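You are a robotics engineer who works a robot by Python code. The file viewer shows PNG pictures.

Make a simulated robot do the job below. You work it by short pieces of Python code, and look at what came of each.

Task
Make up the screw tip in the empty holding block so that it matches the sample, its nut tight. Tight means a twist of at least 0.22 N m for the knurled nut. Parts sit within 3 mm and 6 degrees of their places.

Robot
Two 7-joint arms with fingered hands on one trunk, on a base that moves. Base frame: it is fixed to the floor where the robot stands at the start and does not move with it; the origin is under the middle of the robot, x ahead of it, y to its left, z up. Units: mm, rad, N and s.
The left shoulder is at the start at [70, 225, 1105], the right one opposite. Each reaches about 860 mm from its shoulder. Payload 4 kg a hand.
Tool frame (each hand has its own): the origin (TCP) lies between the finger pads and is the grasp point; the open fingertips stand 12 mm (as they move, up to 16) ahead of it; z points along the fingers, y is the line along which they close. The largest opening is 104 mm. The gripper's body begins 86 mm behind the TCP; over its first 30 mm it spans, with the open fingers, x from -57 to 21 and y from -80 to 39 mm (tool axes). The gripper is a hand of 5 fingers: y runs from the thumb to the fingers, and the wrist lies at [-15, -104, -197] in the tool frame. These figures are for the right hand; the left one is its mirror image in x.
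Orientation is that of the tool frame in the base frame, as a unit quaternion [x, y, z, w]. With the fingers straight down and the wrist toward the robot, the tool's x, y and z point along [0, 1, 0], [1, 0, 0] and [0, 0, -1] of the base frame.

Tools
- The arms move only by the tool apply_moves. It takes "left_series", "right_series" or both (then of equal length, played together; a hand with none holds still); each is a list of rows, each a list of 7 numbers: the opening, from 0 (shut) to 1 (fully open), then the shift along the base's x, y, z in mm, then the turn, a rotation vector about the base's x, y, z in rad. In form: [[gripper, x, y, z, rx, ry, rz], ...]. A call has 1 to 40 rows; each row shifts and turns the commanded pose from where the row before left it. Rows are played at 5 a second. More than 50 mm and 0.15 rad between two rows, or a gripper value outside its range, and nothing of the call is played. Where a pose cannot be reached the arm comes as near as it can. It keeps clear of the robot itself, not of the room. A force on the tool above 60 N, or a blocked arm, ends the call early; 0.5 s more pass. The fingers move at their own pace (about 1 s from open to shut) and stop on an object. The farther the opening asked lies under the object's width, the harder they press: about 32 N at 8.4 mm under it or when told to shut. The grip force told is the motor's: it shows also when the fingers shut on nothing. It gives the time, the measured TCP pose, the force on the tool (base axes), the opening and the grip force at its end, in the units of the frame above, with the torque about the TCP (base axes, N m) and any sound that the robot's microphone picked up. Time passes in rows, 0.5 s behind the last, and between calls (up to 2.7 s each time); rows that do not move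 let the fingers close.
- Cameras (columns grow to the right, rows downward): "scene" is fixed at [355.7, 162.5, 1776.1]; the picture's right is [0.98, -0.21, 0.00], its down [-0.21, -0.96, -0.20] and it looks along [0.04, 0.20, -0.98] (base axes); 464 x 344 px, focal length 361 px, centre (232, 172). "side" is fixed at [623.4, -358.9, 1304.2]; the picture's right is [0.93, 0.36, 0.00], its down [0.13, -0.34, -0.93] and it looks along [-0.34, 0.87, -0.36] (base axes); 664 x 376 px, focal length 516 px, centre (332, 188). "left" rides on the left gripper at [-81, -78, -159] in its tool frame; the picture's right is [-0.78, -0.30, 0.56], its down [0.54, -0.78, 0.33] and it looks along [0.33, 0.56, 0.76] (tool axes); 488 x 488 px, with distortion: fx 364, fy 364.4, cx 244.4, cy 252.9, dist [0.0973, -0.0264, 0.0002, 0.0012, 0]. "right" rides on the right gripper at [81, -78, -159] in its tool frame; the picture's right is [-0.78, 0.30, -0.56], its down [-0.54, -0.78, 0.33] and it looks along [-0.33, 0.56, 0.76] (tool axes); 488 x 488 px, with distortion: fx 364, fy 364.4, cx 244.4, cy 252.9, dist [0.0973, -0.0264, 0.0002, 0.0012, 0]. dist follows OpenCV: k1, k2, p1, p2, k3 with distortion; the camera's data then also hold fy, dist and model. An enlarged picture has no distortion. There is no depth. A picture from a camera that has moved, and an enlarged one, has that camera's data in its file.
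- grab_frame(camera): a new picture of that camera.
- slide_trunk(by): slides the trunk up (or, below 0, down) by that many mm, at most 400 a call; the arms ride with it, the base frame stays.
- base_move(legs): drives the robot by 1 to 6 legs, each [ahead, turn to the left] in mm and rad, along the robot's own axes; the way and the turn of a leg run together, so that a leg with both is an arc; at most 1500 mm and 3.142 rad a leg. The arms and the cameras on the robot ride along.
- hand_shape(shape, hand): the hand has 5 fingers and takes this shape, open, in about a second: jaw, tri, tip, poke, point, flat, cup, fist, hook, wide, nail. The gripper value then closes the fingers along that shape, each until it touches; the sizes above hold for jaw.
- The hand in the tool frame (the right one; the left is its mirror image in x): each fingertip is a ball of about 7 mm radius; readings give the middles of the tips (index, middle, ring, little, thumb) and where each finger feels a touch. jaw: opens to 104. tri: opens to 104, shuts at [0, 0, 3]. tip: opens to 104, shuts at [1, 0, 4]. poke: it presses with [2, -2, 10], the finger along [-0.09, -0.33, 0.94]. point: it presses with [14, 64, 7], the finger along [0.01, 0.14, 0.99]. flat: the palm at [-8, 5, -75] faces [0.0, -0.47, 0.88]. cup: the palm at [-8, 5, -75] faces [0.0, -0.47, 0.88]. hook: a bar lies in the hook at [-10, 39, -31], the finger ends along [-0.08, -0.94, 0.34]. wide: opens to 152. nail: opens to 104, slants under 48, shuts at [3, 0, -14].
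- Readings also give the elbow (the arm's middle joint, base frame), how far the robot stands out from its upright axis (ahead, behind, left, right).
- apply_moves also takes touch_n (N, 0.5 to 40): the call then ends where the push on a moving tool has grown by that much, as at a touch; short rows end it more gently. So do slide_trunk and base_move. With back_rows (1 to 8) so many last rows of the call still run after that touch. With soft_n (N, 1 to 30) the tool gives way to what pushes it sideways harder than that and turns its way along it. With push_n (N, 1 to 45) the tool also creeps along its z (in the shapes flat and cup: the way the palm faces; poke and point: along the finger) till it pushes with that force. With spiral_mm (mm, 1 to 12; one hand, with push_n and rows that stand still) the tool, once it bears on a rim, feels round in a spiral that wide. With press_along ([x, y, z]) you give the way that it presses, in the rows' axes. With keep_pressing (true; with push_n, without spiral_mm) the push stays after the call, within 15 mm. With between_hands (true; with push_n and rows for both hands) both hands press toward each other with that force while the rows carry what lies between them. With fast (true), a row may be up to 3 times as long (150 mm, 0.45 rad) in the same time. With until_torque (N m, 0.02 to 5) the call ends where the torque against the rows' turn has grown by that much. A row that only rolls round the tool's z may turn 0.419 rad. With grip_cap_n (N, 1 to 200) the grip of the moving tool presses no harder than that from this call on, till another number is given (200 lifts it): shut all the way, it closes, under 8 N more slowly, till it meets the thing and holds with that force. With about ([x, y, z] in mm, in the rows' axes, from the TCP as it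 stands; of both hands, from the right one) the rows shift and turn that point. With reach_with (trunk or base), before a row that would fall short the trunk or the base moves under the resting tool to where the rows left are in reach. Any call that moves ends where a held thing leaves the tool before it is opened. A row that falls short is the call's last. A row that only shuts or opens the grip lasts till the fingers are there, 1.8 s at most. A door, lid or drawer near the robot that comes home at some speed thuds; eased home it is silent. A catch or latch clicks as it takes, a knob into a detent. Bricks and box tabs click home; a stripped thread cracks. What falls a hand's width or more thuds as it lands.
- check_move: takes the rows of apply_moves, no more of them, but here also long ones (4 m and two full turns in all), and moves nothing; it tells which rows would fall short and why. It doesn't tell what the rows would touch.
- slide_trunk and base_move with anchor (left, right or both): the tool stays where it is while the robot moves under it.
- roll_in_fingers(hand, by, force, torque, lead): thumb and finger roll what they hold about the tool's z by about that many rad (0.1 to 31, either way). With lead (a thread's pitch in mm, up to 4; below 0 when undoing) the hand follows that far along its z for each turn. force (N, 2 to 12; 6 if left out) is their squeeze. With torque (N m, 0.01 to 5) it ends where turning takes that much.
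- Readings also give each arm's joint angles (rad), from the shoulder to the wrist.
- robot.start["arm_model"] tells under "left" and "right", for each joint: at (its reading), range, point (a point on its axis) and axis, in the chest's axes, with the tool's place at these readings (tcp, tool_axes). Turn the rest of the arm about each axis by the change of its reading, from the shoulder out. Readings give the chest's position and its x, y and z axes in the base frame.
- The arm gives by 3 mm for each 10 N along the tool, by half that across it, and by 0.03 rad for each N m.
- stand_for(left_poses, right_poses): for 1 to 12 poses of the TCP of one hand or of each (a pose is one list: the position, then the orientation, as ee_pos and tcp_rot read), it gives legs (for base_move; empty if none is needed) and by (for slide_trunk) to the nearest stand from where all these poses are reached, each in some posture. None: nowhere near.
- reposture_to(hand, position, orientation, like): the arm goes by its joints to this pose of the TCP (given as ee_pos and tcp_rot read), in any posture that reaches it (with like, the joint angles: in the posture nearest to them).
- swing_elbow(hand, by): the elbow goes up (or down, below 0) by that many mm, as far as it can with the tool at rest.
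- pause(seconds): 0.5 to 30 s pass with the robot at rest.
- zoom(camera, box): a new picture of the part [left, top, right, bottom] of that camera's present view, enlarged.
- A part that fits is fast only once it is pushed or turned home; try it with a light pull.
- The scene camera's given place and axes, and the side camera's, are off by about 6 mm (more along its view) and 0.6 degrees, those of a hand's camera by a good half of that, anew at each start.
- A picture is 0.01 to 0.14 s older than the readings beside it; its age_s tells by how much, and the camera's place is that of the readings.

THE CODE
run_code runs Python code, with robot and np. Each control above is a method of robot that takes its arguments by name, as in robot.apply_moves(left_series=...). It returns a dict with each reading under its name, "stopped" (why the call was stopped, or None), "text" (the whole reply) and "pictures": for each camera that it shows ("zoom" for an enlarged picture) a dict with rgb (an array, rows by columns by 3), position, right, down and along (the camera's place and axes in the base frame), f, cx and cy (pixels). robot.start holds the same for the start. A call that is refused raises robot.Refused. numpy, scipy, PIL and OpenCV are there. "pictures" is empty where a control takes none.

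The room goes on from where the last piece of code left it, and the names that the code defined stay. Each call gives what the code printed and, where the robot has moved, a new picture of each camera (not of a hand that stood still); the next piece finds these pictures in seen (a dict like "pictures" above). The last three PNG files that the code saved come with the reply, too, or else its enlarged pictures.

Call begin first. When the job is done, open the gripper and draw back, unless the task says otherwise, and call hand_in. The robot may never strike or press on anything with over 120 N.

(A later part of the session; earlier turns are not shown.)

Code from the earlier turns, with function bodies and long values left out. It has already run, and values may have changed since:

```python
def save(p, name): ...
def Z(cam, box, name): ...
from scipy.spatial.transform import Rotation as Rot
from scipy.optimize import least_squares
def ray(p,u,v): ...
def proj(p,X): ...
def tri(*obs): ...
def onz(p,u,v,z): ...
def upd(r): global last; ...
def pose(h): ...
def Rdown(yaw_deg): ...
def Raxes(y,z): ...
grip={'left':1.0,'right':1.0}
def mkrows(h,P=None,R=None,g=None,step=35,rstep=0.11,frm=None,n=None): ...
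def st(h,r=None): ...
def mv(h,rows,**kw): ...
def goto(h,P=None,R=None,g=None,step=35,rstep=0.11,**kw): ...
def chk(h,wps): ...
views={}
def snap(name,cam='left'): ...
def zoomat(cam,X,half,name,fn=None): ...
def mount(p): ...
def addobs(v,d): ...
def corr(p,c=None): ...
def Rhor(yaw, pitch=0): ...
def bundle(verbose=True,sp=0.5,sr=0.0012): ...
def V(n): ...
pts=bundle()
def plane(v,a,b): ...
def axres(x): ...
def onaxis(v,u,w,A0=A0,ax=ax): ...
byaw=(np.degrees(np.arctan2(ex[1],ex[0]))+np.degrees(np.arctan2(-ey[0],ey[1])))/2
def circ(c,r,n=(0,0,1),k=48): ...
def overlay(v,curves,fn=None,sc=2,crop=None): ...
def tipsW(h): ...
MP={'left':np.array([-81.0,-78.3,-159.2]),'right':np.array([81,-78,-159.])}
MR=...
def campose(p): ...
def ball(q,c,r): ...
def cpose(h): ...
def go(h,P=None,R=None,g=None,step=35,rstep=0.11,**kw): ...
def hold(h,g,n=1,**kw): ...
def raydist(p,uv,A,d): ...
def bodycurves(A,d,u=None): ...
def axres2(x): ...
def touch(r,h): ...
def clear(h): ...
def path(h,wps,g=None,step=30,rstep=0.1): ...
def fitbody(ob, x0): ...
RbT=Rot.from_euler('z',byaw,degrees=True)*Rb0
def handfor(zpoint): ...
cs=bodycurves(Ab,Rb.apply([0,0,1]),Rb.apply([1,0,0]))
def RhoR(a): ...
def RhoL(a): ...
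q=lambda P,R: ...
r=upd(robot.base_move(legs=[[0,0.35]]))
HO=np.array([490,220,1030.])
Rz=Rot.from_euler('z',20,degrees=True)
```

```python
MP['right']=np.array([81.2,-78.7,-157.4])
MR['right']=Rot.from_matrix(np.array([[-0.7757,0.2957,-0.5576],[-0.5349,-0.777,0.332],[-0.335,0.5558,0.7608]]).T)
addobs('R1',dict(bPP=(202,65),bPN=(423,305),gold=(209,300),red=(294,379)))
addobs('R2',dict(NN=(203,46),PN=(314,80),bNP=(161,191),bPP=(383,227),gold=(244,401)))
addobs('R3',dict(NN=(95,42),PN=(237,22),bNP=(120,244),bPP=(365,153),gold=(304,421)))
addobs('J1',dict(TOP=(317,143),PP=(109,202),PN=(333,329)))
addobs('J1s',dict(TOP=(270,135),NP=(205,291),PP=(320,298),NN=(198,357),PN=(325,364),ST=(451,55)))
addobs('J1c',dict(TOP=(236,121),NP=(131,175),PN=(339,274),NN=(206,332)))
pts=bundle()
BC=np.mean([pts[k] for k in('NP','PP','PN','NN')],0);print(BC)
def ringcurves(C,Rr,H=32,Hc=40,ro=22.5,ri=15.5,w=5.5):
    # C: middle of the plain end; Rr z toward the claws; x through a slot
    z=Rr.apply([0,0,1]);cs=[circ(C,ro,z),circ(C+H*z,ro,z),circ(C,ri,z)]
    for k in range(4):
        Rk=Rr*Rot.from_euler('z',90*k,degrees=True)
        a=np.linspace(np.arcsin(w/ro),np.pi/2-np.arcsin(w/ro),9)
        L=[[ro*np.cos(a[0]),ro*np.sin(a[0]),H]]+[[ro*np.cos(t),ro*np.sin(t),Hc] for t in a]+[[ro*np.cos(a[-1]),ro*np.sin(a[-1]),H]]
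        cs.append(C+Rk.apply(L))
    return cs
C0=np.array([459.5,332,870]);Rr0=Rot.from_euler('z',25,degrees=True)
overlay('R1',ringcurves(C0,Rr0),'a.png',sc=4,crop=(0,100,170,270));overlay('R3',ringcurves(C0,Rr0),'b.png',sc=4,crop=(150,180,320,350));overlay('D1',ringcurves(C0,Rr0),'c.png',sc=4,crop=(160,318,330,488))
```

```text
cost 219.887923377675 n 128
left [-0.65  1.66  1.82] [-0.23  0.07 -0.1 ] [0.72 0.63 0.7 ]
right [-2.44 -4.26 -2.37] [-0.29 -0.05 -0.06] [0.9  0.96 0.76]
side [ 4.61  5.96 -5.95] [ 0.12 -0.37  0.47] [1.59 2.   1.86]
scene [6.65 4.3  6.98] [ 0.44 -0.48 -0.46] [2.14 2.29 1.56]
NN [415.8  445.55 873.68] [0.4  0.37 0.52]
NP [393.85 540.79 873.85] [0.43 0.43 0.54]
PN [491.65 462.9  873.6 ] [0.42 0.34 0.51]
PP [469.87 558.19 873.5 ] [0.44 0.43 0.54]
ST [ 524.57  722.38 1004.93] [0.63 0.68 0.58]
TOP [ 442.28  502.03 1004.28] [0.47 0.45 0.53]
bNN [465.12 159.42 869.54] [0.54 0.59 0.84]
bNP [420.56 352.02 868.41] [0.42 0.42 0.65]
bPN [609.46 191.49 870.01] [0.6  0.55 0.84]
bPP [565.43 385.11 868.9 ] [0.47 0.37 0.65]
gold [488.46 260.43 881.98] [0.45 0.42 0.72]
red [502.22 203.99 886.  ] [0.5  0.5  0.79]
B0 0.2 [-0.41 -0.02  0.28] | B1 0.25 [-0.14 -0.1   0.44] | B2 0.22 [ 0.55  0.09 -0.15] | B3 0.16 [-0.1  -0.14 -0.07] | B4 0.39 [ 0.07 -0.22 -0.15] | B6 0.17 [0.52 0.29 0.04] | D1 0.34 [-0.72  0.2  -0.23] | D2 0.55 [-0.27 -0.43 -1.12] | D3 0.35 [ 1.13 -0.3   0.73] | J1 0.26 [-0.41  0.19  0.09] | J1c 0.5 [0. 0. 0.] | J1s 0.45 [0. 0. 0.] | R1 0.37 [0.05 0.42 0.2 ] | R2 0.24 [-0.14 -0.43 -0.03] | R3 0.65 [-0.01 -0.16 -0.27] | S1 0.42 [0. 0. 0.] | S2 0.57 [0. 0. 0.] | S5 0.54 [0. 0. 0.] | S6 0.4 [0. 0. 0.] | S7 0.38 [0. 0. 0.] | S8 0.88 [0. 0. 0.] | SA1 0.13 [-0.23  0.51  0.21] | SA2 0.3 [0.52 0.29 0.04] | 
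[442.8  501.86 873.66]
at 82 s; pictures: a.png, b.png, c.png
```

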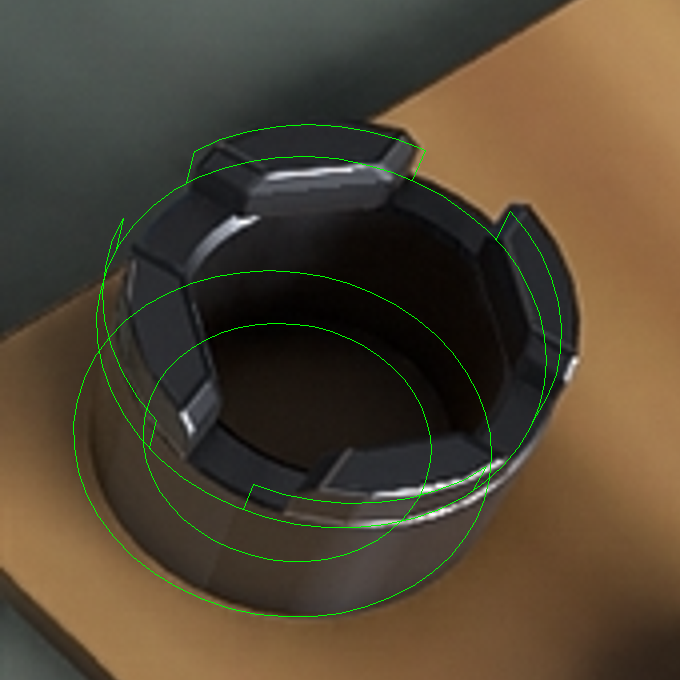

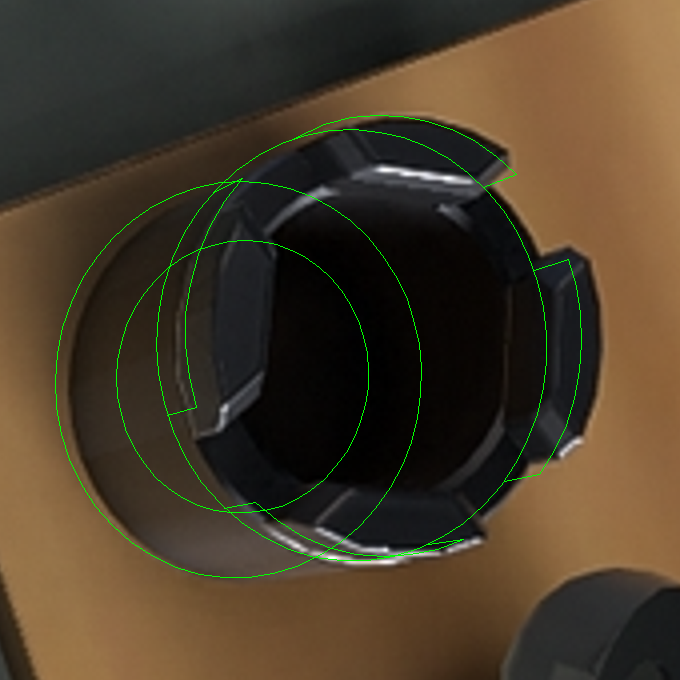

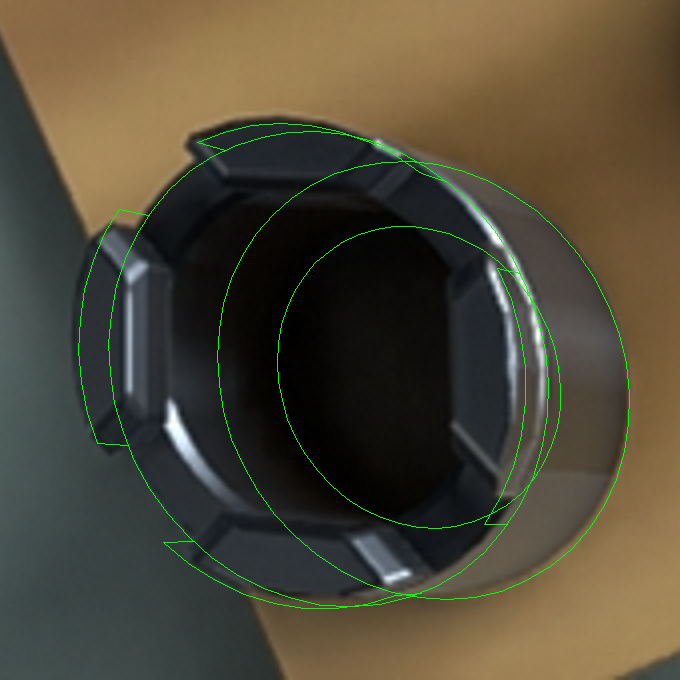

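```python
C0=np.array([460.4,332.3,869]);Rr0=Rot.from_euler('z',30,degrees=True)
T=C0+[0,0,29]
go('right',T+[0,0,35],Rdown(55),g=0.62,step=20)
go('right',T+[0,0,8],Rdown(55),step=10,touch_n=5)
go('right',T,None,step=5,touch_n=5)
hold('right',0.5)
r=hold('right',0.0,2,grip_cap_n=14);touch(r,'right')
zoomat('right',T,90,'R4');overlay('R4',ringcurves(C0,Rr0,34,42,22),'a.png')
r=mv('right',[[0,0,0,3,0,0,0]]*2+[[0,0,0,0,0,0,0]]*3); touch(r,'right')
zoomat('right',cpose('right')[0],90,'R5','b.png')
r=upd(robot.pause(seconds=4)); touch(r,'right')
zoomat('right',cpose('right')[0],90,'R6','c.png')
```

```text
right t 83.0 stop: None p [458.7 331.4 932.5] z [-0.001, -0.002, -1.0] y [0.576, 0.817, -0.002] F [0.0, 0.2, -0.5] T [0.0, -0.03, -0.01] w 64.1 gf 0.1
   cam-pose [458.29 330.87 932.87] err [-2.11 -1.43 -0.13] [-0.02  0.12 -0.2 ]
right t 84.5 stop: None p [462.7 333.4 904.4] z [0.008, -0.002, -1.0] y [0.576, 0.817, 0.002] F [-0.4, -1.0, -0.6] T [-0.01, 0.05, 0.01] w 64.1 gf 0.1
   cam-pose [462.3  333.75 904.31] err [ 1.9   1.45 -1.69] [-0.16 -0.44 -0.16]
right t 85.3 stop: None p [460.5 334.1 898.2] z [0.008, -0.002, -1.0] y [0.576, 0.817, 0.002] F [0.2, 0.6, 0.2] T [-0.03, -0.01, -0.01] w 64.1 gf 0.1
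   cam-pose [459.78 331.71 898.93] err [-0.62 -0.59  0.93] None
right t 86.2 stop: None p [460.6 334.3 898. ] z [0.008, -0.002, -1.0] y [0.576, 0.817, 0.002] F [0.3, 0.0, -0.6] T [0.03, 0.0, -0.02] w 52.7 gf 0.1
right t 87.9 stop: None p [460.5 334.3 898. ] z [0.008, -0.002, -1.0] y [0.576, 0.817, 0.002] F [0.5, -1.5, 0.3] T [-0.01, -0.02, -0.02] w 35.3 gf 10.0
    right_mean force: [-0.05, -0.01, 0.0]
    right_fingertips: [[8.8, 22.3, 3.7], [-8.2, 22.9, 3.6], [-23.4, -7.1, -62.4], [-36.2, -7.4, -67.4], [-0.3, -30.2, 3.4]]
    right_touch: [[7.0, 16.7, 4.4], [-8.7, 18.2, 3.9], -, -, [-0.9, -25.0, 2.8]]
right t 89.2 stop: None p [461.2 334.1 904.2] z [0.008, -0.002, -1.0] y [0.576, 0.817, 0.002] F [-0.3, -1.0, -2.6] T [0.0, -0.01, -0.01] w 35.3 gf 14.4
    right_mean force: [0.02, -0.09, -2.09]
    right_fingertips: [[8.8, 22.3, 3.7], [-9.4, 22.7, 4.0], [-25.3, -5.2, -64.8], [-37.4, -6.1, -69.9], [-0.9, -29.6, 3.5]]
    right_touch: [[7.2, 17.4, 4.1], [-7.7, 19.3, 3.0], -, -, [-2.0, -24.0, 2.5]]
    right_mean force: [-0.02, 0.1, -2.15]
    right_fingertips: [[8.8, 22.3, 3.7], [-9.4, 22.7, 4.0], [-25.3, -5.2, -64.8], [-37.4, -6.1, -69.9], [0.1, -29.3, 3.6]]
    right_touch: [[8.0, 16.8, 4.4], [-8.1, 19.2, 4.3], -, -, [-0.7, -23.9, 3.0]]
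at 93 s; pictures: scene, right, side, a.png, b.png, c.png
```

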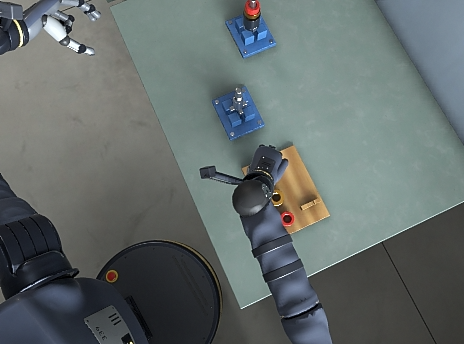

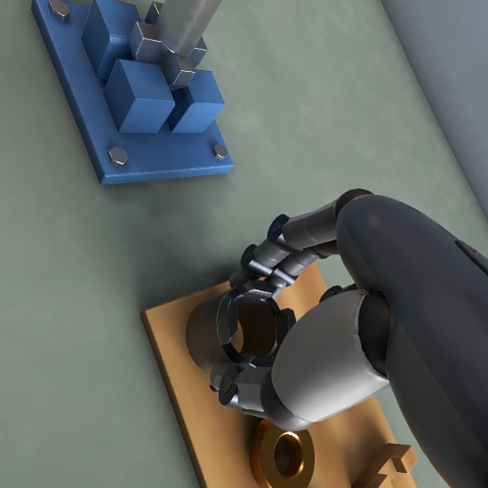

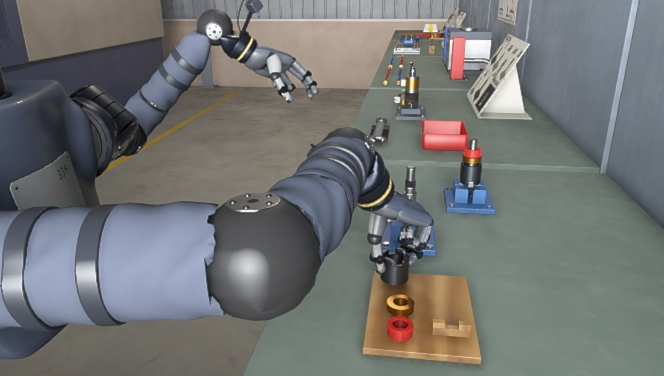

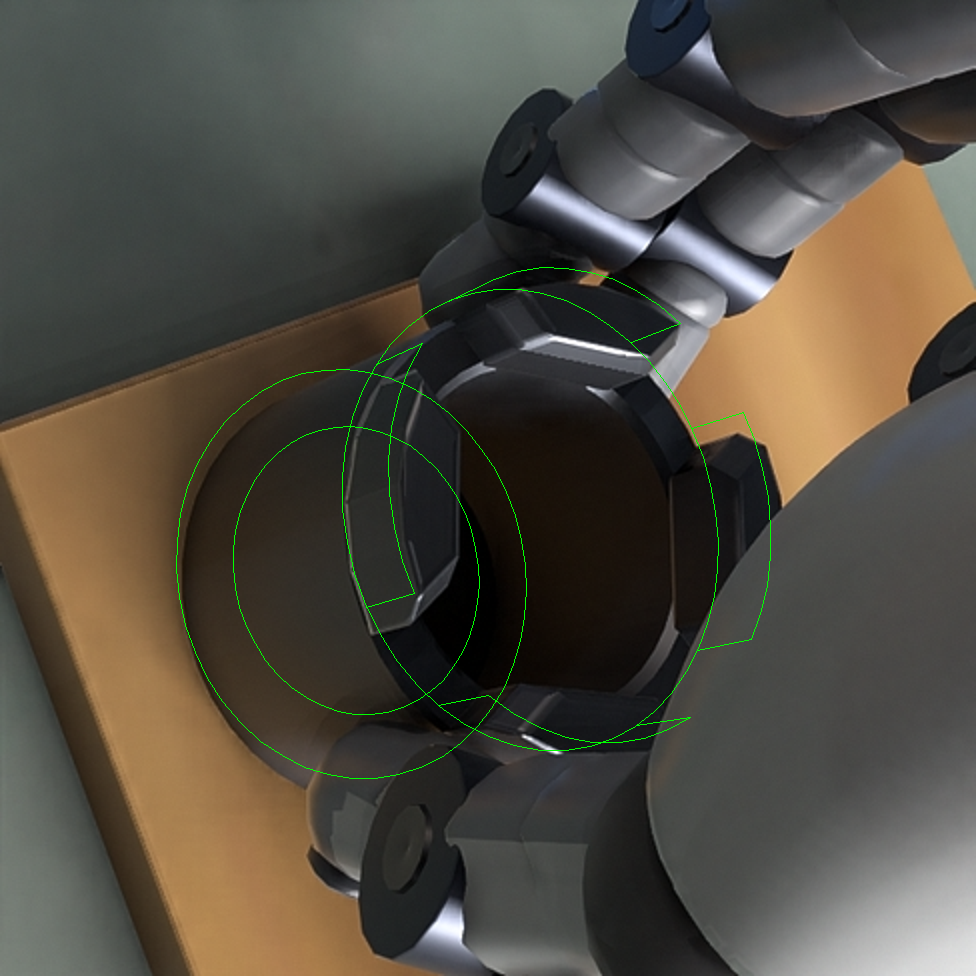

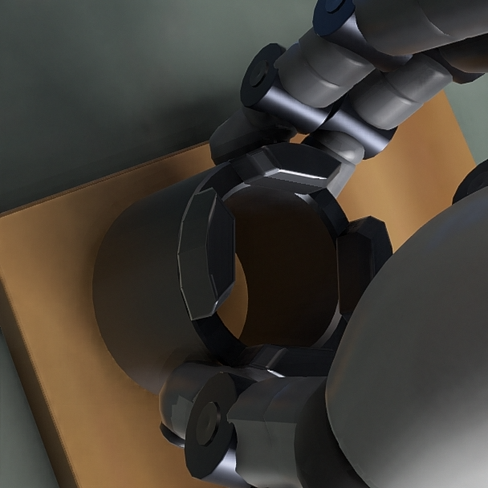

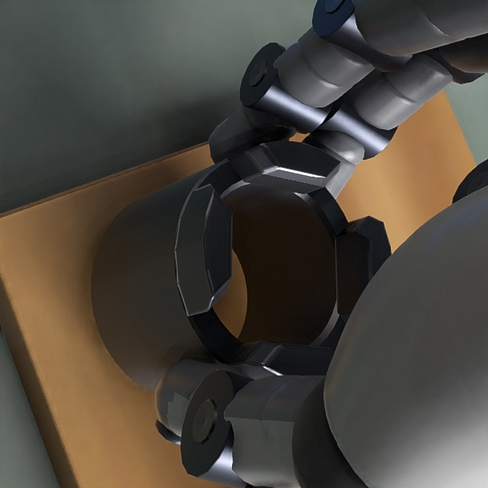

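```python
Rz=Rot.from_euler('z',20,degrees=True);u=Rz.apply([0,1,0]);f=Rz.apply([1,0,0])
HO=np.array([520,160,1010.])
RR=Rz*RhoR(80);RL=Rz*RhoL(0)
Pr,Rr_=cpose('right');Pl,Rl_=cpose('left')
def interp(wps,n):
    # wps: list of (P,R,weight); gives n rows
    out=[];tot=sum(w[2] for w in wps[1:]);ks=[int(round(n*w[2]/tot)) for w in wps[1:]];ks[-1]+=n-sum(ks)
    for (P0,R0,_),(P1,R1,_),k in zip(wps[:-1],wps[1:],ks):
        out+=[((np.array(P1,float)-P0)/k).tolist()+((R1*R0.inv()).as_rotvec()/k).tolist()]*k
    return out
print(np.degrees((RR*Rr_.inv()).magnitude()),np.degrees((RL*Rl_.inv()).magnitude()))
n=22
rr=[[0.0]+x for x in interp([(Pr,Rr_,0),(Pr+[0,0,50],Rr_,4),(HO,RR,18)],n)]
PLs=HO+u*85
ll=[[0.68]+x for x in interp([(Pl,Rl_,0),(np.array([330,380,1100.]),Rot.from_rotvec((RL*Rl_.inv()).as_rotvec()*0.6)*Rl_,12),(PLs+[0,0,50],RL,7),(PLs,RL,3)],n)]
print(np.abs(np.array(rr)).max(0),np.abs(np.array(ll)).max(0))
print(robot.check_move(left_series=ll,right_series=rr)['text'])
print(robot.check_move(left_series=ll+[[0.68]+(-u*64).tolist()+[0,0,0]],right_series=rr+[[0]*7])['text'])
```

```text
135.48345098011063 74.50310568856806
[ 0.    3.34  9.6  12.5   0.02  0.1   0.08] [ 0.68 22.99 22.73 16.67  0.03  0.04  0.05]
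every row is in reach
left fingertips at the last pose, as now bent (base frame): [[531.0, 251.0, 1020.0], [531.0, 251.0, 1003.0], [466.0, 290.0, 987.0], [463.0, 296.0, 976.0], [453.0, 223.0, 1012.0]]
right fingertips at the last pose, as now bent (base frame): [[531.0, 169.0, 990.0], [514.0, 163.0, 986.0], [518.0, 91.0, 1011.0], [508.0, 82.0, 1010.0], [514.0, 162.0, 1039.0]]
every row is in reach
left fingertips at the last pose, as now bent (base frame): [[553.0, 191.0, 1020.0], [553.0, 191.0, 1003.0], [488.0, 230.0, 987.0], [485.0, 236.0, 976.0], [475.0, 163.0, 1012.0]]
right fingertips at the last pose, as now bent (base frame): [[531.0, 169.0, 990.0], [514.0, 163.0, 986.0], [518.0, 91.0, 1011.0], [508.0, 82.0, 1010.0], [514.0, 162.0, 1039.0]]
at 93 s; pictures: scene, side
```

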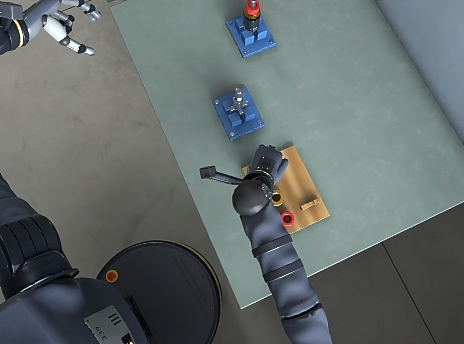

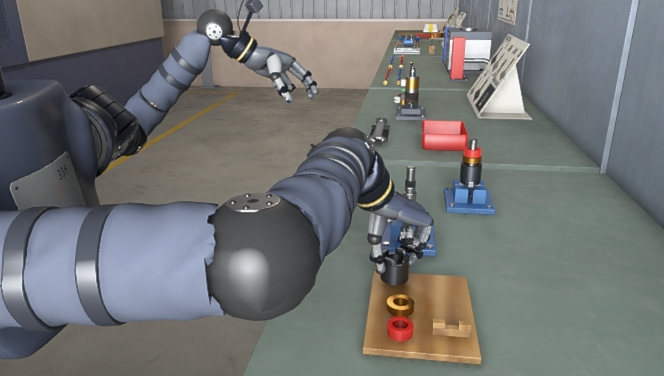

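```python
r=upd(robot.apply_moves(left_series=ll,right_series=rr));grip['left']=0.68;st('left',r);st('right',r);touch(r,'right');clear('left');clear('right')
Pr,Rr_=cpose('right');Pl,Rl_=cpose('left');print(Pr,Pl)
Cp=Pr+Rr_.apply([0,-2.6,29]);Rring=Rr_*Rdown(55).inv()*Rr0
zoomat('left',Pr+u*15,80,'L1');zoomat('right',Pr+u*15,100,'L1r');zoomat('scene',Pr+u*15,30,'L1c')
cs=ringcurves(Cp,Rring,34,42,22)
overlay('L1',cs,'a.png');overlay('L1r',cs,'b.png');overlay('L1c',cs,'c.png')
```

```text
left t 99.2 stop: None p [ 491.   240.5 1010.7] z [0.343, -0.939, -0.002] y [0.939, 0.343, 0.0] F [-0.9, 0.0, -0.5] T [0.01, 0.03, 0.0] w 69.9 gf 0.1
right t 99.2 stop: None p [ 519.4  160.5 1010.2] z [-0.342, 0.94, -0.007] y [0.167, 0.054, -0.985] F [0.5, -1.4, -2.4] T [-0.02, -0.03, -0.01] w 35.3 gf 13.9
    right_fingertips: [[8.9, 22.2, 3.5], [-9.7, 23.5, 4.1], [-25.3, -5.2, -64.8], [-37.4, -6.1, -69.9], [-1.1, -28.6, 3.7]]
    right_touch: [[7.5, 18.2, 4.3], [-7.8, 19.3, 4.5], -, -, [-2.3, -23.7, 3.3]]
left elbow [ 51.6 449.1 857.3] wrist [325.8  389.98 996.05] forearm axis to table 97.0
right elbow [ 436.9 -315.2 1044.9] wrist [ 555.59  -35.27 1111.27] forearm axis to table 185.2
[ 520.08  158.57 1008.43] [ 489.94  241.08 1010.47]
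at 99 s; pictures: scene, right, left, side, a.png, b.png, c.png
```

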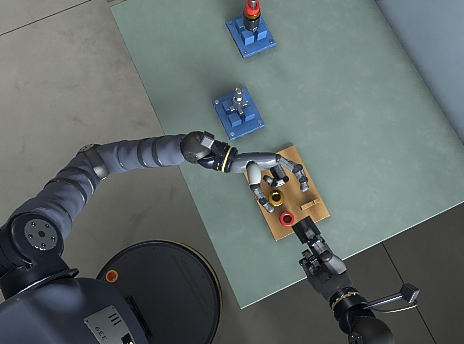

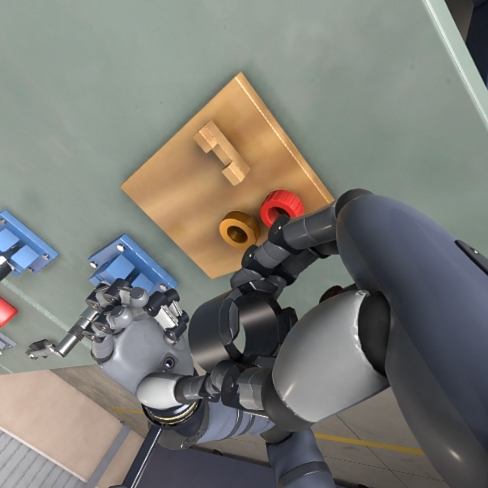

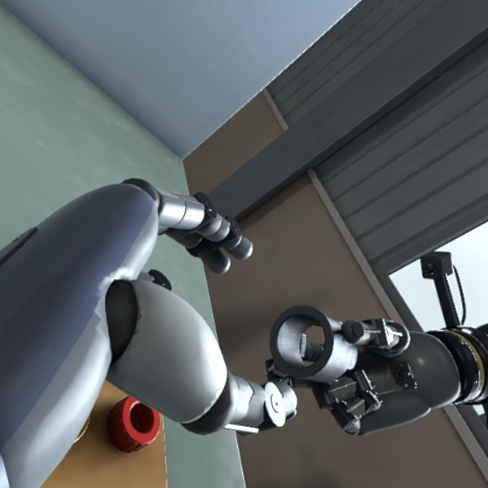

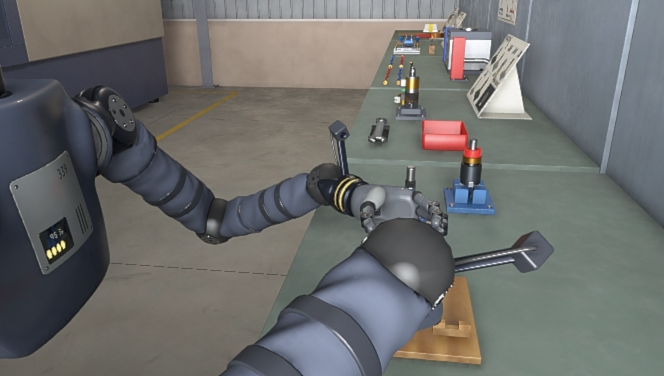

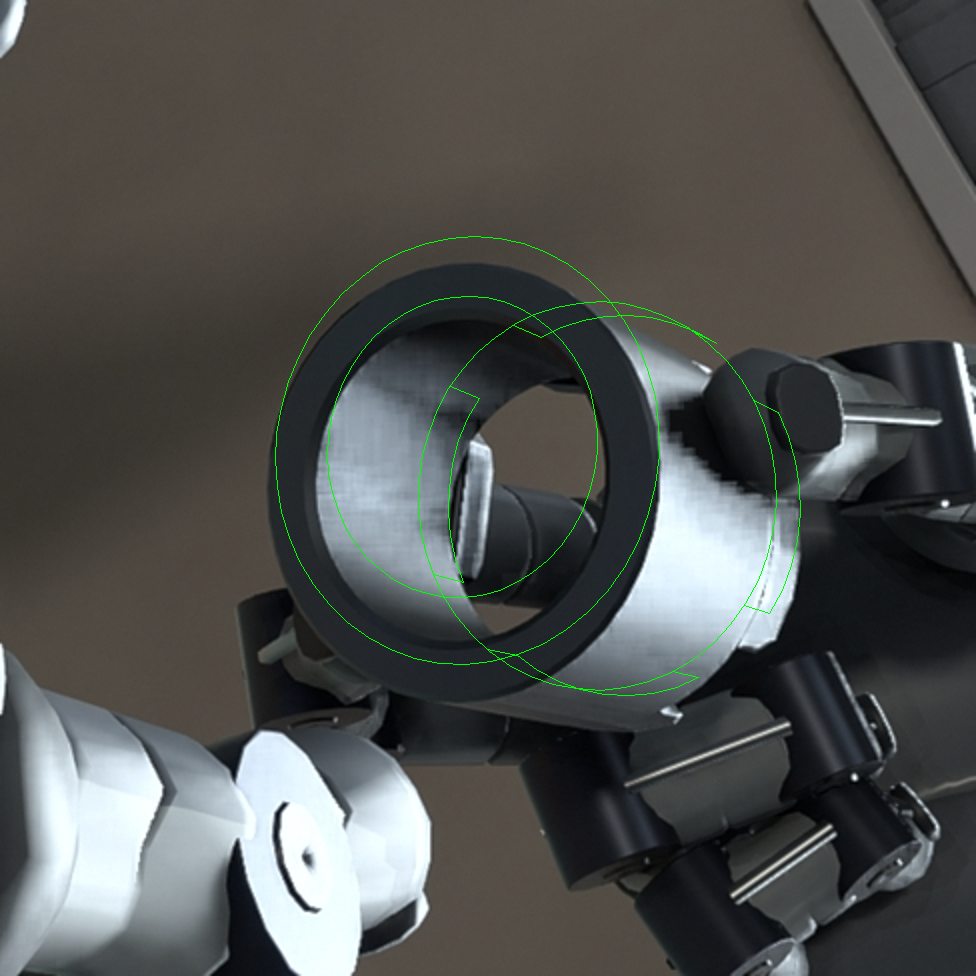

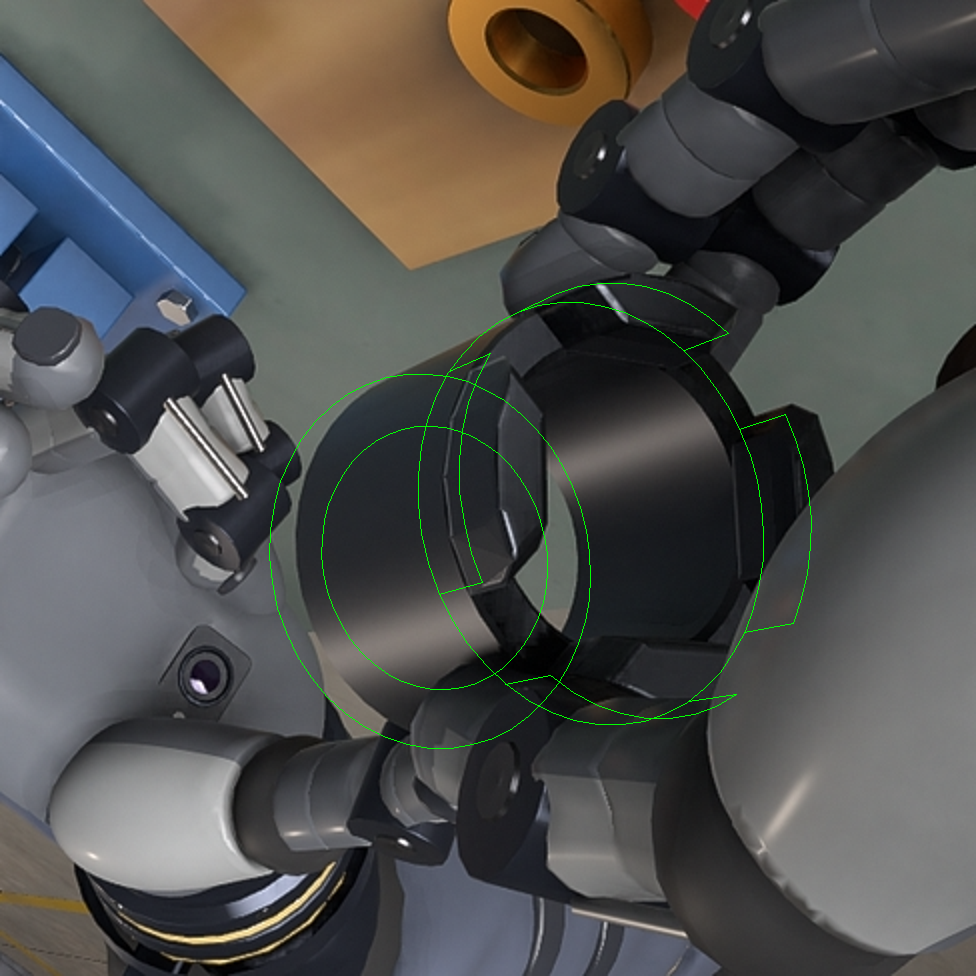

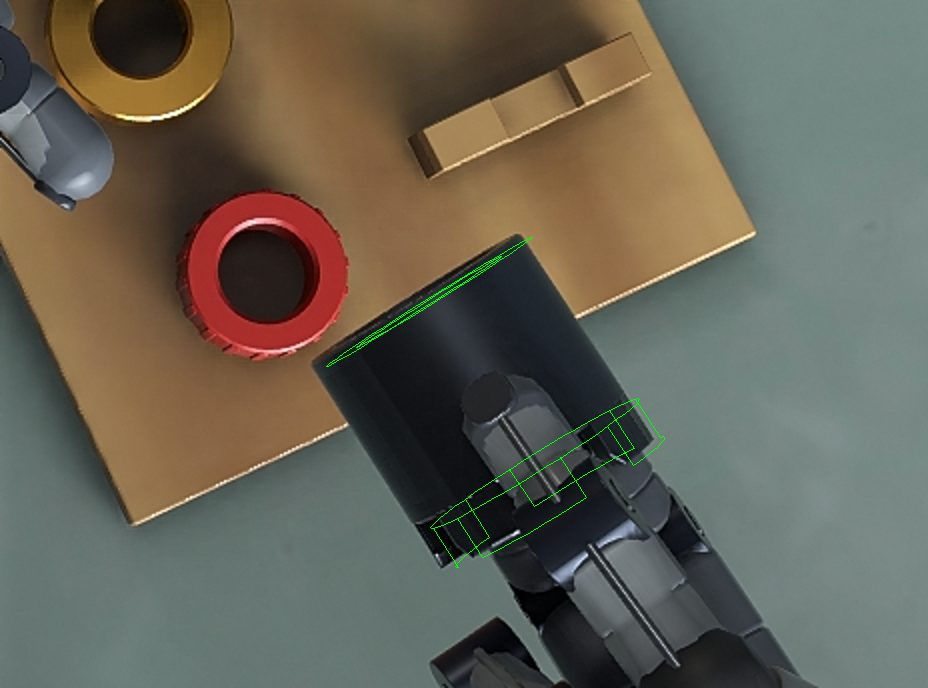

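```python
Cm,e=tri((V('L1'),232,240),(V('L1c'),208.5,149.5));print(Cm,e,Rz.inv().apply(Cm-Cp))
Cm=0.75*Cm+0.25*Cp
TL=Cm-u*(12-3.5)+f*2.6
go('left',TL+u*22,RL,step=20)
go('left',TL,RL,step=8,touch_n=4)
hold('left',0.5)
r=hold('left',0.0,3,grip_cap_n=14);touch(r,'left');touch(r,'right');st('right')
zoomat('left',Cm,90,'L2','a.png');zoomat('right',Cm,100,'L2r','b.png');zoomat('scene',Cm,30,'L2c','c.png')
```

```text
[ 506.75  185.93 1010.43] [1.31 1.31] [-2.77  1.25 -0.35]
left t 100.4 stop: None p [ 506.5  197.6 1012.1] z [0.343, -0.939, -0.002] y [0.939, 0.343, 0.0] F [-0.3, 0.4, 0.0] T [0.02, -0.02, 0.01] w 69.9 gf 0.1
   cam-pose [ 505.09  198.85 1010.63] err [-0.24 -0.6   0.12] [0.13 0.08 0.08]
left t 101.7 stop: None p [ 515.4  178.8 1013.2] z [0.343, -0.939, -0.002] y [0.939, 0.343, 0.0] F [-0.5, 0.2, 0.3] T [-0.01, -0.05, 0.05] w 69.9 gf 0.1
   cam-pose [ 514.39  179.02 1012.91] err [1.54 0.24 2.4 ] [0.02 0.02 0.14]
left t 103.2 stop: None p [ 515.4  179.2 1012.8] z [0.343, -0.939, -0.002] y [0.939, 0.343, 0.0] F [0.6, -0.2, -1.1] T [-0.01, 0.01, -0.02] w 52.0 gf 0.0
left t 105.3 stop: None p [ 515.8  178.5 1012.6] z [0.339, -0.941, 0.007] y [0.941, 0.339, 0.003] F [0.2, 0.4, 1.2] T [-0.05, 0.04, -0.02] w 34.9 gf 14.1
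    left_mean force: [-0.07, 0.08, 0.06]
    left_fingertips: [[-8.9, 20.2, 4.1], [9.1, 20.9, 3.8], [25.1, -7.8, -62.6], [35.9, -7.1, -67.0], [-0.4, -32.5, 3.4]]
    left_touch: [[-6.8, 16.4, 3.8], [6.2, 17.2, 3.8], -, -, [0.2, -26.8, 2.8]]
    right_mean force: [0.04, -0.04, -1.97]
    right_fingertips: [[8.9, 22.2, 3.5], [-7.4, 23.7, 3.7], [-25.3, -5.2, -64.8], [-37.4, -6.1, -69.9], [0.0, -28.4, 3.1]]
    right_touch: [[7.0, 18.2, 4.0], [-7.4, 18.8, 3.6], -, -, [-1.1, -23.8, 2.6]]
right t 105.3 stop: None p [ 519.4  160.3 1010.1] z [-0.343, 0.939, -0.007] y [0.168, 0.054, -0.984] F [-0.6, 0.4, -1.8] T [0.0, -0.04, 0.02] w 35.8 gf 13.4
at 105 s; pictures: scene, left, side, a.png, b.png, c.png
```

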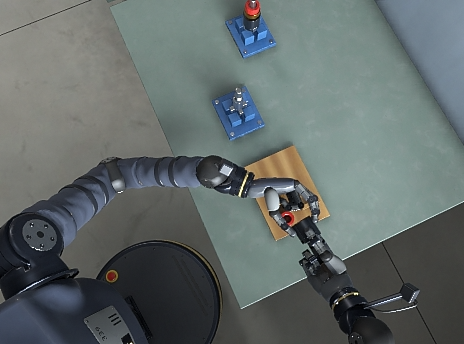

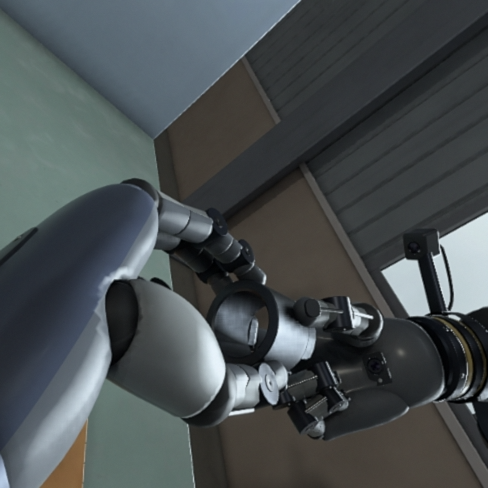

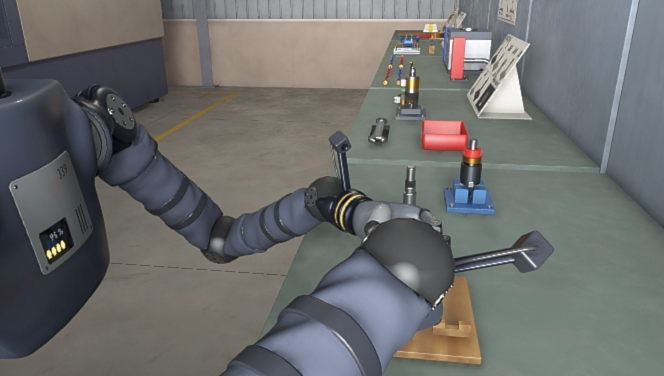

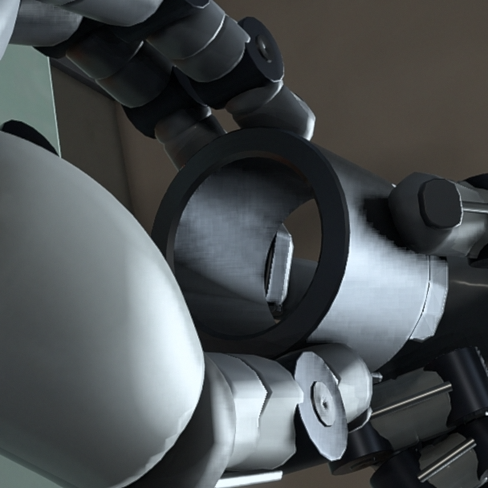

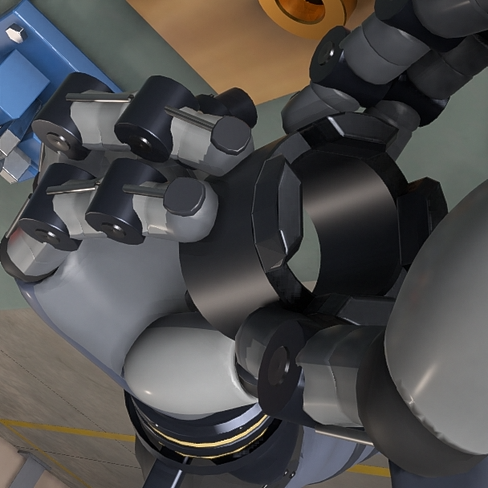

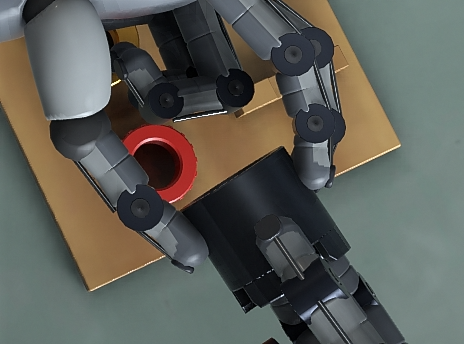

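```python
Pl,Rl_=cpose('left')
Rring_t=Rl_.inv()*Rring
sl=Rring_t.apply([1,0,0]);print('slot in tool',sl,Rring_t.apply([0,0,1]))
ys=[]
for yw in np.arange(-40,80,0.5):
    w=Rdown(yw).apply(sl);dlt=(np.degrees(np.arctan2(w[1],w[0]))-byaw+45)%90-45
    if abs(dlt)<0.26: ys.append(yw)
print(ys)
yw=min(ys,key=lambda a:abs(a-15))
r=hold('right',0.65);touch(r,'left')
r=mv('right',[[0.65]+(-u*20).tolist()+[0,0,0]]*3);touch(r,'left');st('left')
Pr,Rr_=cpose('right');Pl,Rl_=cpose('left')
n=16
ll=[[0.0]+x for x in interp([(Pl,Rl_,0),(np.array([460,400,1065.]),Rdown(yw),16)],n)]
rr=[[0.65]+x for x in interp([(Pr,Rr_,0),(np.array([500,-120,1100.]),Rr_,16)],n)]
print(np.abs(np.array(ll)).max(0))
r=upd(robot.apply_moves(left_series=ll,right_series=rr));st('left',r);st('right',r);touch(r,'left');clear('left')
Pl,Rl_=cpose('left')
zoomat('left',Pl+[0,0,-15],90,'L3','a.png');zoomat('side',Pl+[0,0,-15],40,'L3s','b.png')
```

```text
slot in tool [ 0.97 -0.26  0.  ] [-0.  0.  1.]
[np.float64(-2.0)]
right t 107.0 stop: None p [ 519.4  160.3 1010.5] z [-0.342, 0.94, -0.007] y [0.169, 0.054, -0.984] F [0.2, 0.3, -0.3] T [0.0, 0.03, 0.01] w 66.7 gf 0.0
    left_mean force: [0.05, 0.1, 0.1]
    left_fingertips: [[-8.9, 20.2, 4.1], [9.1, 20.9, 3.8], [25.0, -4.0, -65.9], [36.7, -4.3, -70.0], [1.1, -32.5, 3.0]]
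    left_touch: [[-6.9, 15.9, 3.2], [6.3, 16.7, 4.4], -, -, [0.6, -26.5, 3.1]]
right t 108.2 stop: None p [ 541.9  103.5 1011. ] z [-0.345, 0.939, -0.007] y [0.166, 0.054, -0.985] F [1.2, 0.0, 0.2] T [-0.05, -0.03, 0.03] w 66.7 gf 0.1
    left_fingertips: [[-8.9, 20.2, 4.1], [9.1, 20.9, 3.8], [25.0, -4.0, -65.9], [36.7, -4.3, -70.0], [0.2, -32.0, 2.7]]
    left_touch: [[-6.0, 15.7, 3.6], [6.7, 16.7, 3.9], -, -, [0.5, -27.0, 3.1]]
left t 108.2 stop: None p [ 515.8  178.9 1012.2] z [0.339, -0.941, 0.004] y [0.941, 0.339, 0.001] F [0.4, 0.4, 0.2] T [0.04, -0.01, 0.0] w 35.0 gf 13.2
[ 0.    3.39 13.82  3.39  0.1   0.02  0.02]
left t 112.0 stop: None p [ 461.   399.9 1066. ] z [-0.002, -0.007, -1.0] y [1.0, -0.03, -0.001] F [0.3, -0.1, -2.6] T [0.01, -0.01, 0.04] w 34.5 gf 14.1
right t 112.0 stop: None p [ 500.5 -118.5 1102.4] z [-0.345, 0.939, -0.007] y [0.166, 0.054, -0.985] F [-0.4, -0.4, 0.2] T [0.03, -0.01, 0.02] w 66.7 gf 0.0
    left_fingertips: [[-9.5, 19.5, 3.7], [9.1, 20.9, 3.8], [25.0, -4.0, -65.9], [36.7, -4.3, -70.0], [0.2, -32.0, 2.7]]
    left_touch: [[-7.6, 16.1, 4.4], [6.8, 17.2, 4.0], -, -, [-0.7, -27.4, 3.0]]
left elbow [ 140.5  528.1 1072.2] wrist [ 357.79  419.37 1263.02] forearm axis to table 235.2
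at 112 s; pictures: scene, right, left, side, a.png, b.png
```

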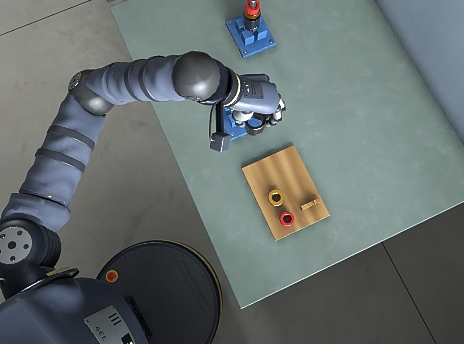

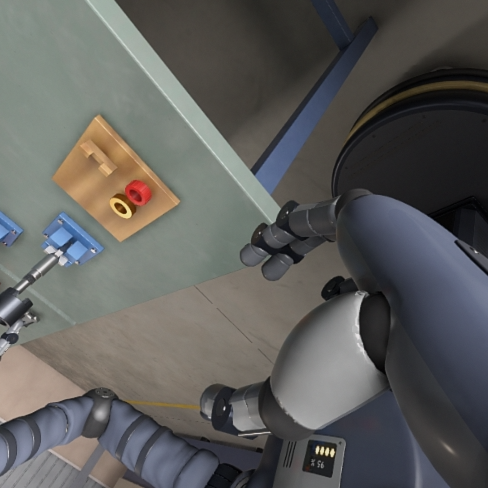

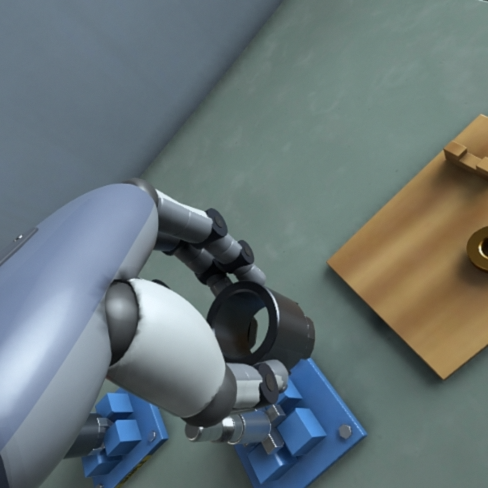

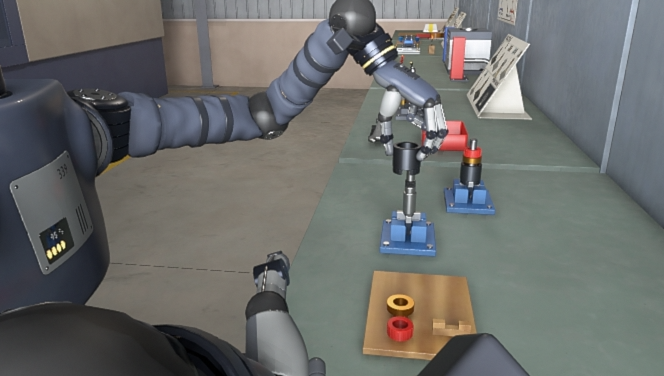

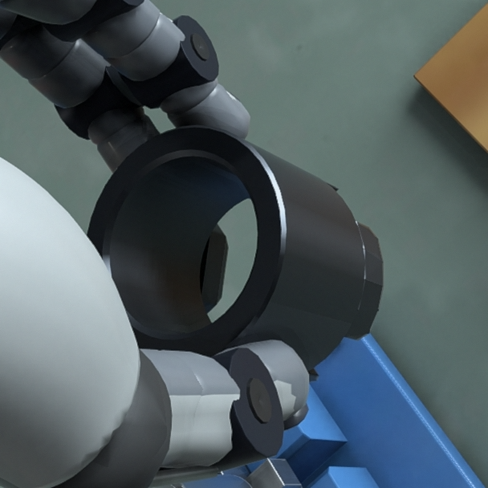

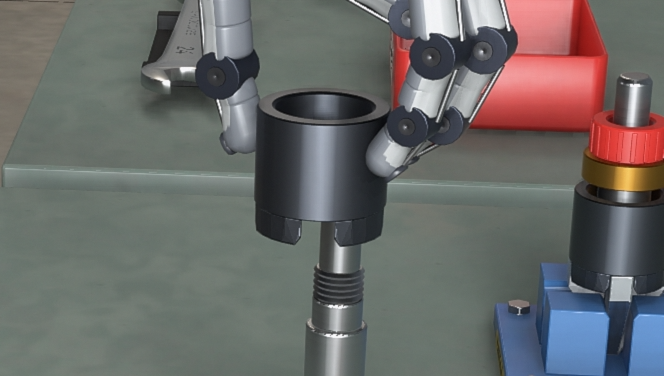

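```python
def fitring(circ_obs,pt_obs,C0,R0,fixroll=False):
    # circ_obs: (view,uv,height,radius): pixel lies on that circle; pt_obs: (view,uv,point in ring frame)
    def res(x):
        Rr=R0*Rot.from_rotvec(x[3:]);z=Rr.apply([0,0,1]);out=[]
        for v,uv,h,rad in circ_obs:
            p=V(v);c=x[:3]+h*z;q=proj(p,circ(c,rad,z,k=360));dd=(c-p['position'])@p['along']
            a=q[:-1];b=q[1:]-a;t=np.clip(((uv-a)*b).sum(1)/(b*b).sum(1),0,1);D=a+t[:,None]*b-uv;i=np.argmin((D*D).sum(1))
            out.append((b[i,0]*D[i,1]-b[i,1]*D[i,0])/np.linalg.norm(b[i])*dd/p['f'])
        for v,uv,Xb in pt_obs:
            p=V(v);X=x[:3]+Rr.apply(Xb);dd=(X-p['position'])@p['along'];out+=list((proj(p,X)[0]-uv)*dd/p['f'])
        out+=list(x[3:]*[2,2,2])
        return np.array(out)
    s=least_squares(res,np.r_[C0,0,0,0],x_scale=[1,1,1,.03,.03,.03]);print(s.fun)
    return s.x[:3],R0*Rot.from_rotvec(s.x[3:])
Pl,Rl_=campose(views['L3'])
R0=Rot.from_euler('z',-78,degrees=True)*Rot.from_euler('x',180,degrees=True)
co=[('L3',uv,0,22) for uv in[(200,126),(285,230),(88,238),(145,140),(262,162),(265,310),(200,353)]]+[('L3s',uv,0,22) for uv in[(258,104),(389,107),(323,88),(323,125)]]+[('L3s',uv,34,22) for uv in[(255,205),(384,207),(318,221)]]+[('L3',(358,225),34,22),('L3',(364,280),34,22),('L3',(383,280),42,22)]
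po=[('L3s',(301,221),[21.2,5.8,34]),('L3s',(335,221),[21.2,-5.8,34])]
Cr,Rr=fitring(co,po,Pl+[-5,0,8],R0)
print(Cr,Rr.as_matrix(),'tool',Rl_.inv().apply(Cr-Pl))
cs=ringcurves(Cr,Rr,34,42,22,16.5,5.8)
overlay('L3',cs,'a.png');overlay('L3s',cs,'b.png')
```

```text
[-0.2   0.11 -0.18  0.32 -0.49  0.67 -1.23 -0.08 -0.52 -0.43  0.4   0.38 -0.07 -0.46 -0.11 -0.4   0.05 -0.21 -0.07  0.23  0.45 -0.01 -0.   -0.02]
[ 456.23  402.53 1072.85] [[ 0.22 -0.98 -0.01]
 [-0.98 -0.22  0.  ]
 [-0.    0.   -1.  ]] tool [ 2.54 -3.99 -7.84]
at 112 s; pictures: a.png, b.png
```

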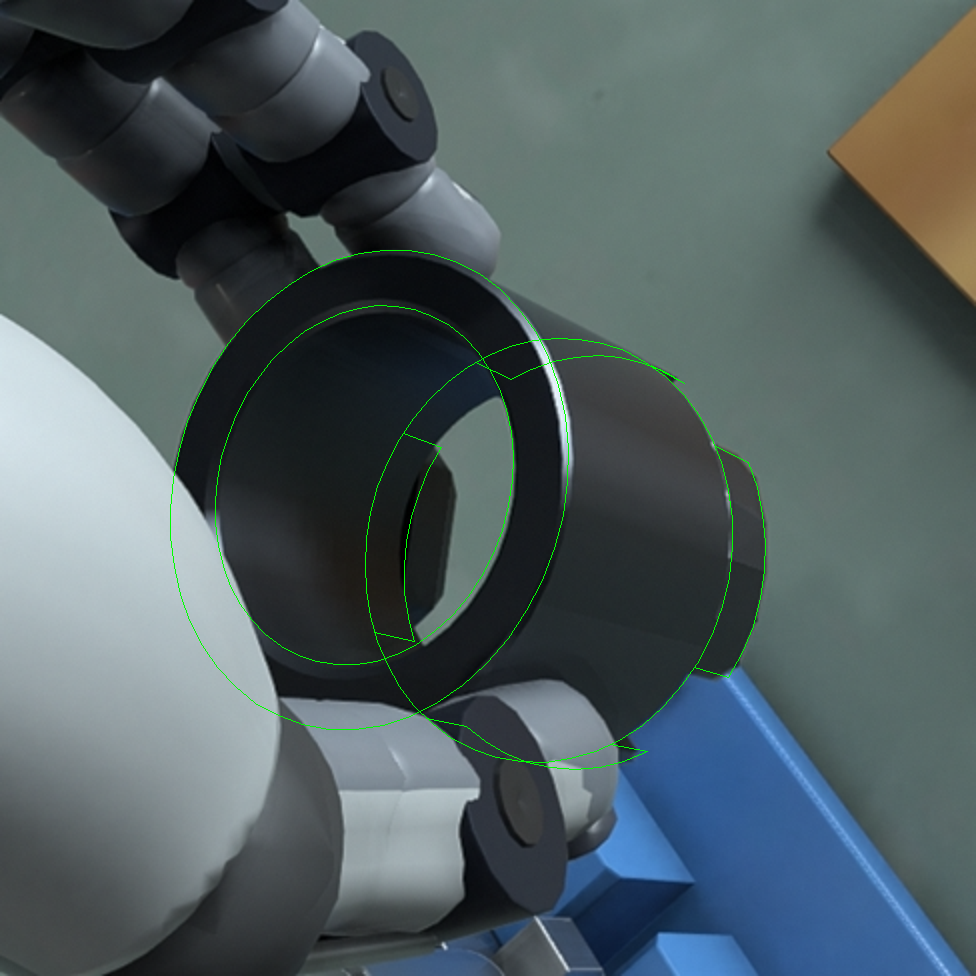

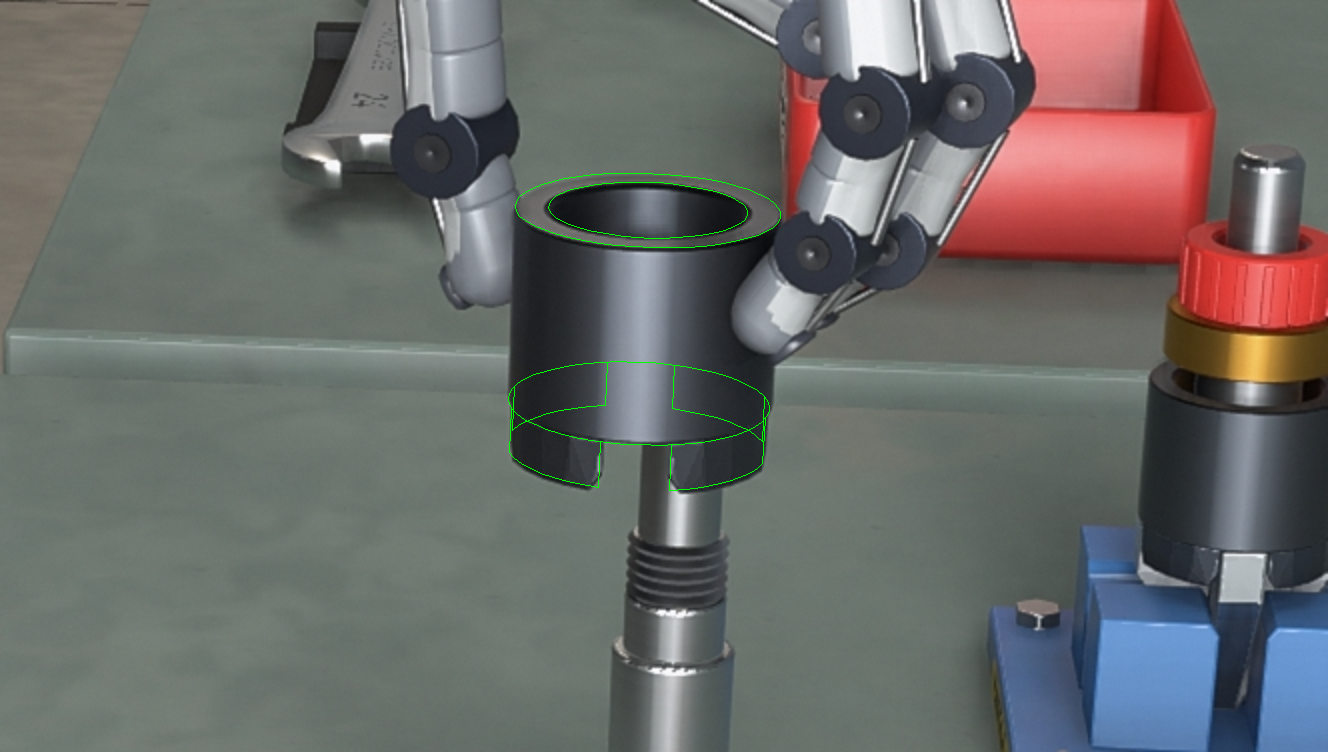

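```python
AX=np.array([442.5,501.8])
Cr_t=Rl_.inv().apply(Cr-Pl);Rr_t=Rl_.inv()*Rr
RrT=Rot.from_euler('z',-77.4,degrees=True)*Rot.from_euler('x',180,degrees=True)
Rh=RrT*Rr_t.inv()
def ringat(z): return np.array([AX[0],AX[1],z])-Rh.apply(Cr_t)
go('left',ringat(1062),Rh,step=25)
go('left',ringat(1025),Rh,step=8,touch_n=3)
Pl,Rl_=cpose('left')
zoomat('left',Pl+[0,0,-25],100,'L4');zoomat('side',Pl+[0,0,-40],50,'L4s')
cs=ringcurves(Pl+Rl_.apply(Cr_t),Rl_*Rr_t,34,42,22,16.5,5.8)+bodycurves(np.r_[AX,999.5],np.array([0,0,-1.]),RbT.apply([1,0,0]))
overlay('L4',cs,'a.png');overlay('L4s',cs,'b.png')
```

```text
left t 113.5 stop: None p [ 446.   498.2 1055.2] z [0.004, -0.001, -1.0] y [0.999, -0.034, 0.004] F [0.2, 0.5, -2.6] T [-0.02, -0.02, 0.02] w 34.5 gf 14.2
   cam-pose [ 443.52  497.65 1054.74] err [-2.94 -1.42  0.54] [ 0.29  0.08 -0.13]
left t 115.4 stop: None p [ 449.4  501.7 1018.2] z [0.008, -0.011, -1.0] y [0.999, -0.034, 0.009] F [0.1, -0.6, -2.2] T [-0.01, -0.03, -0.04] w 34.1 gf 13.5
   cam-pose [ 448.37  501.08 1017.17] err [ 1.92  2.01 -0.04] [-0.11 -0.17 -0.17]
at 115 s; pictures: scene, left, side, a.png, b.png
```

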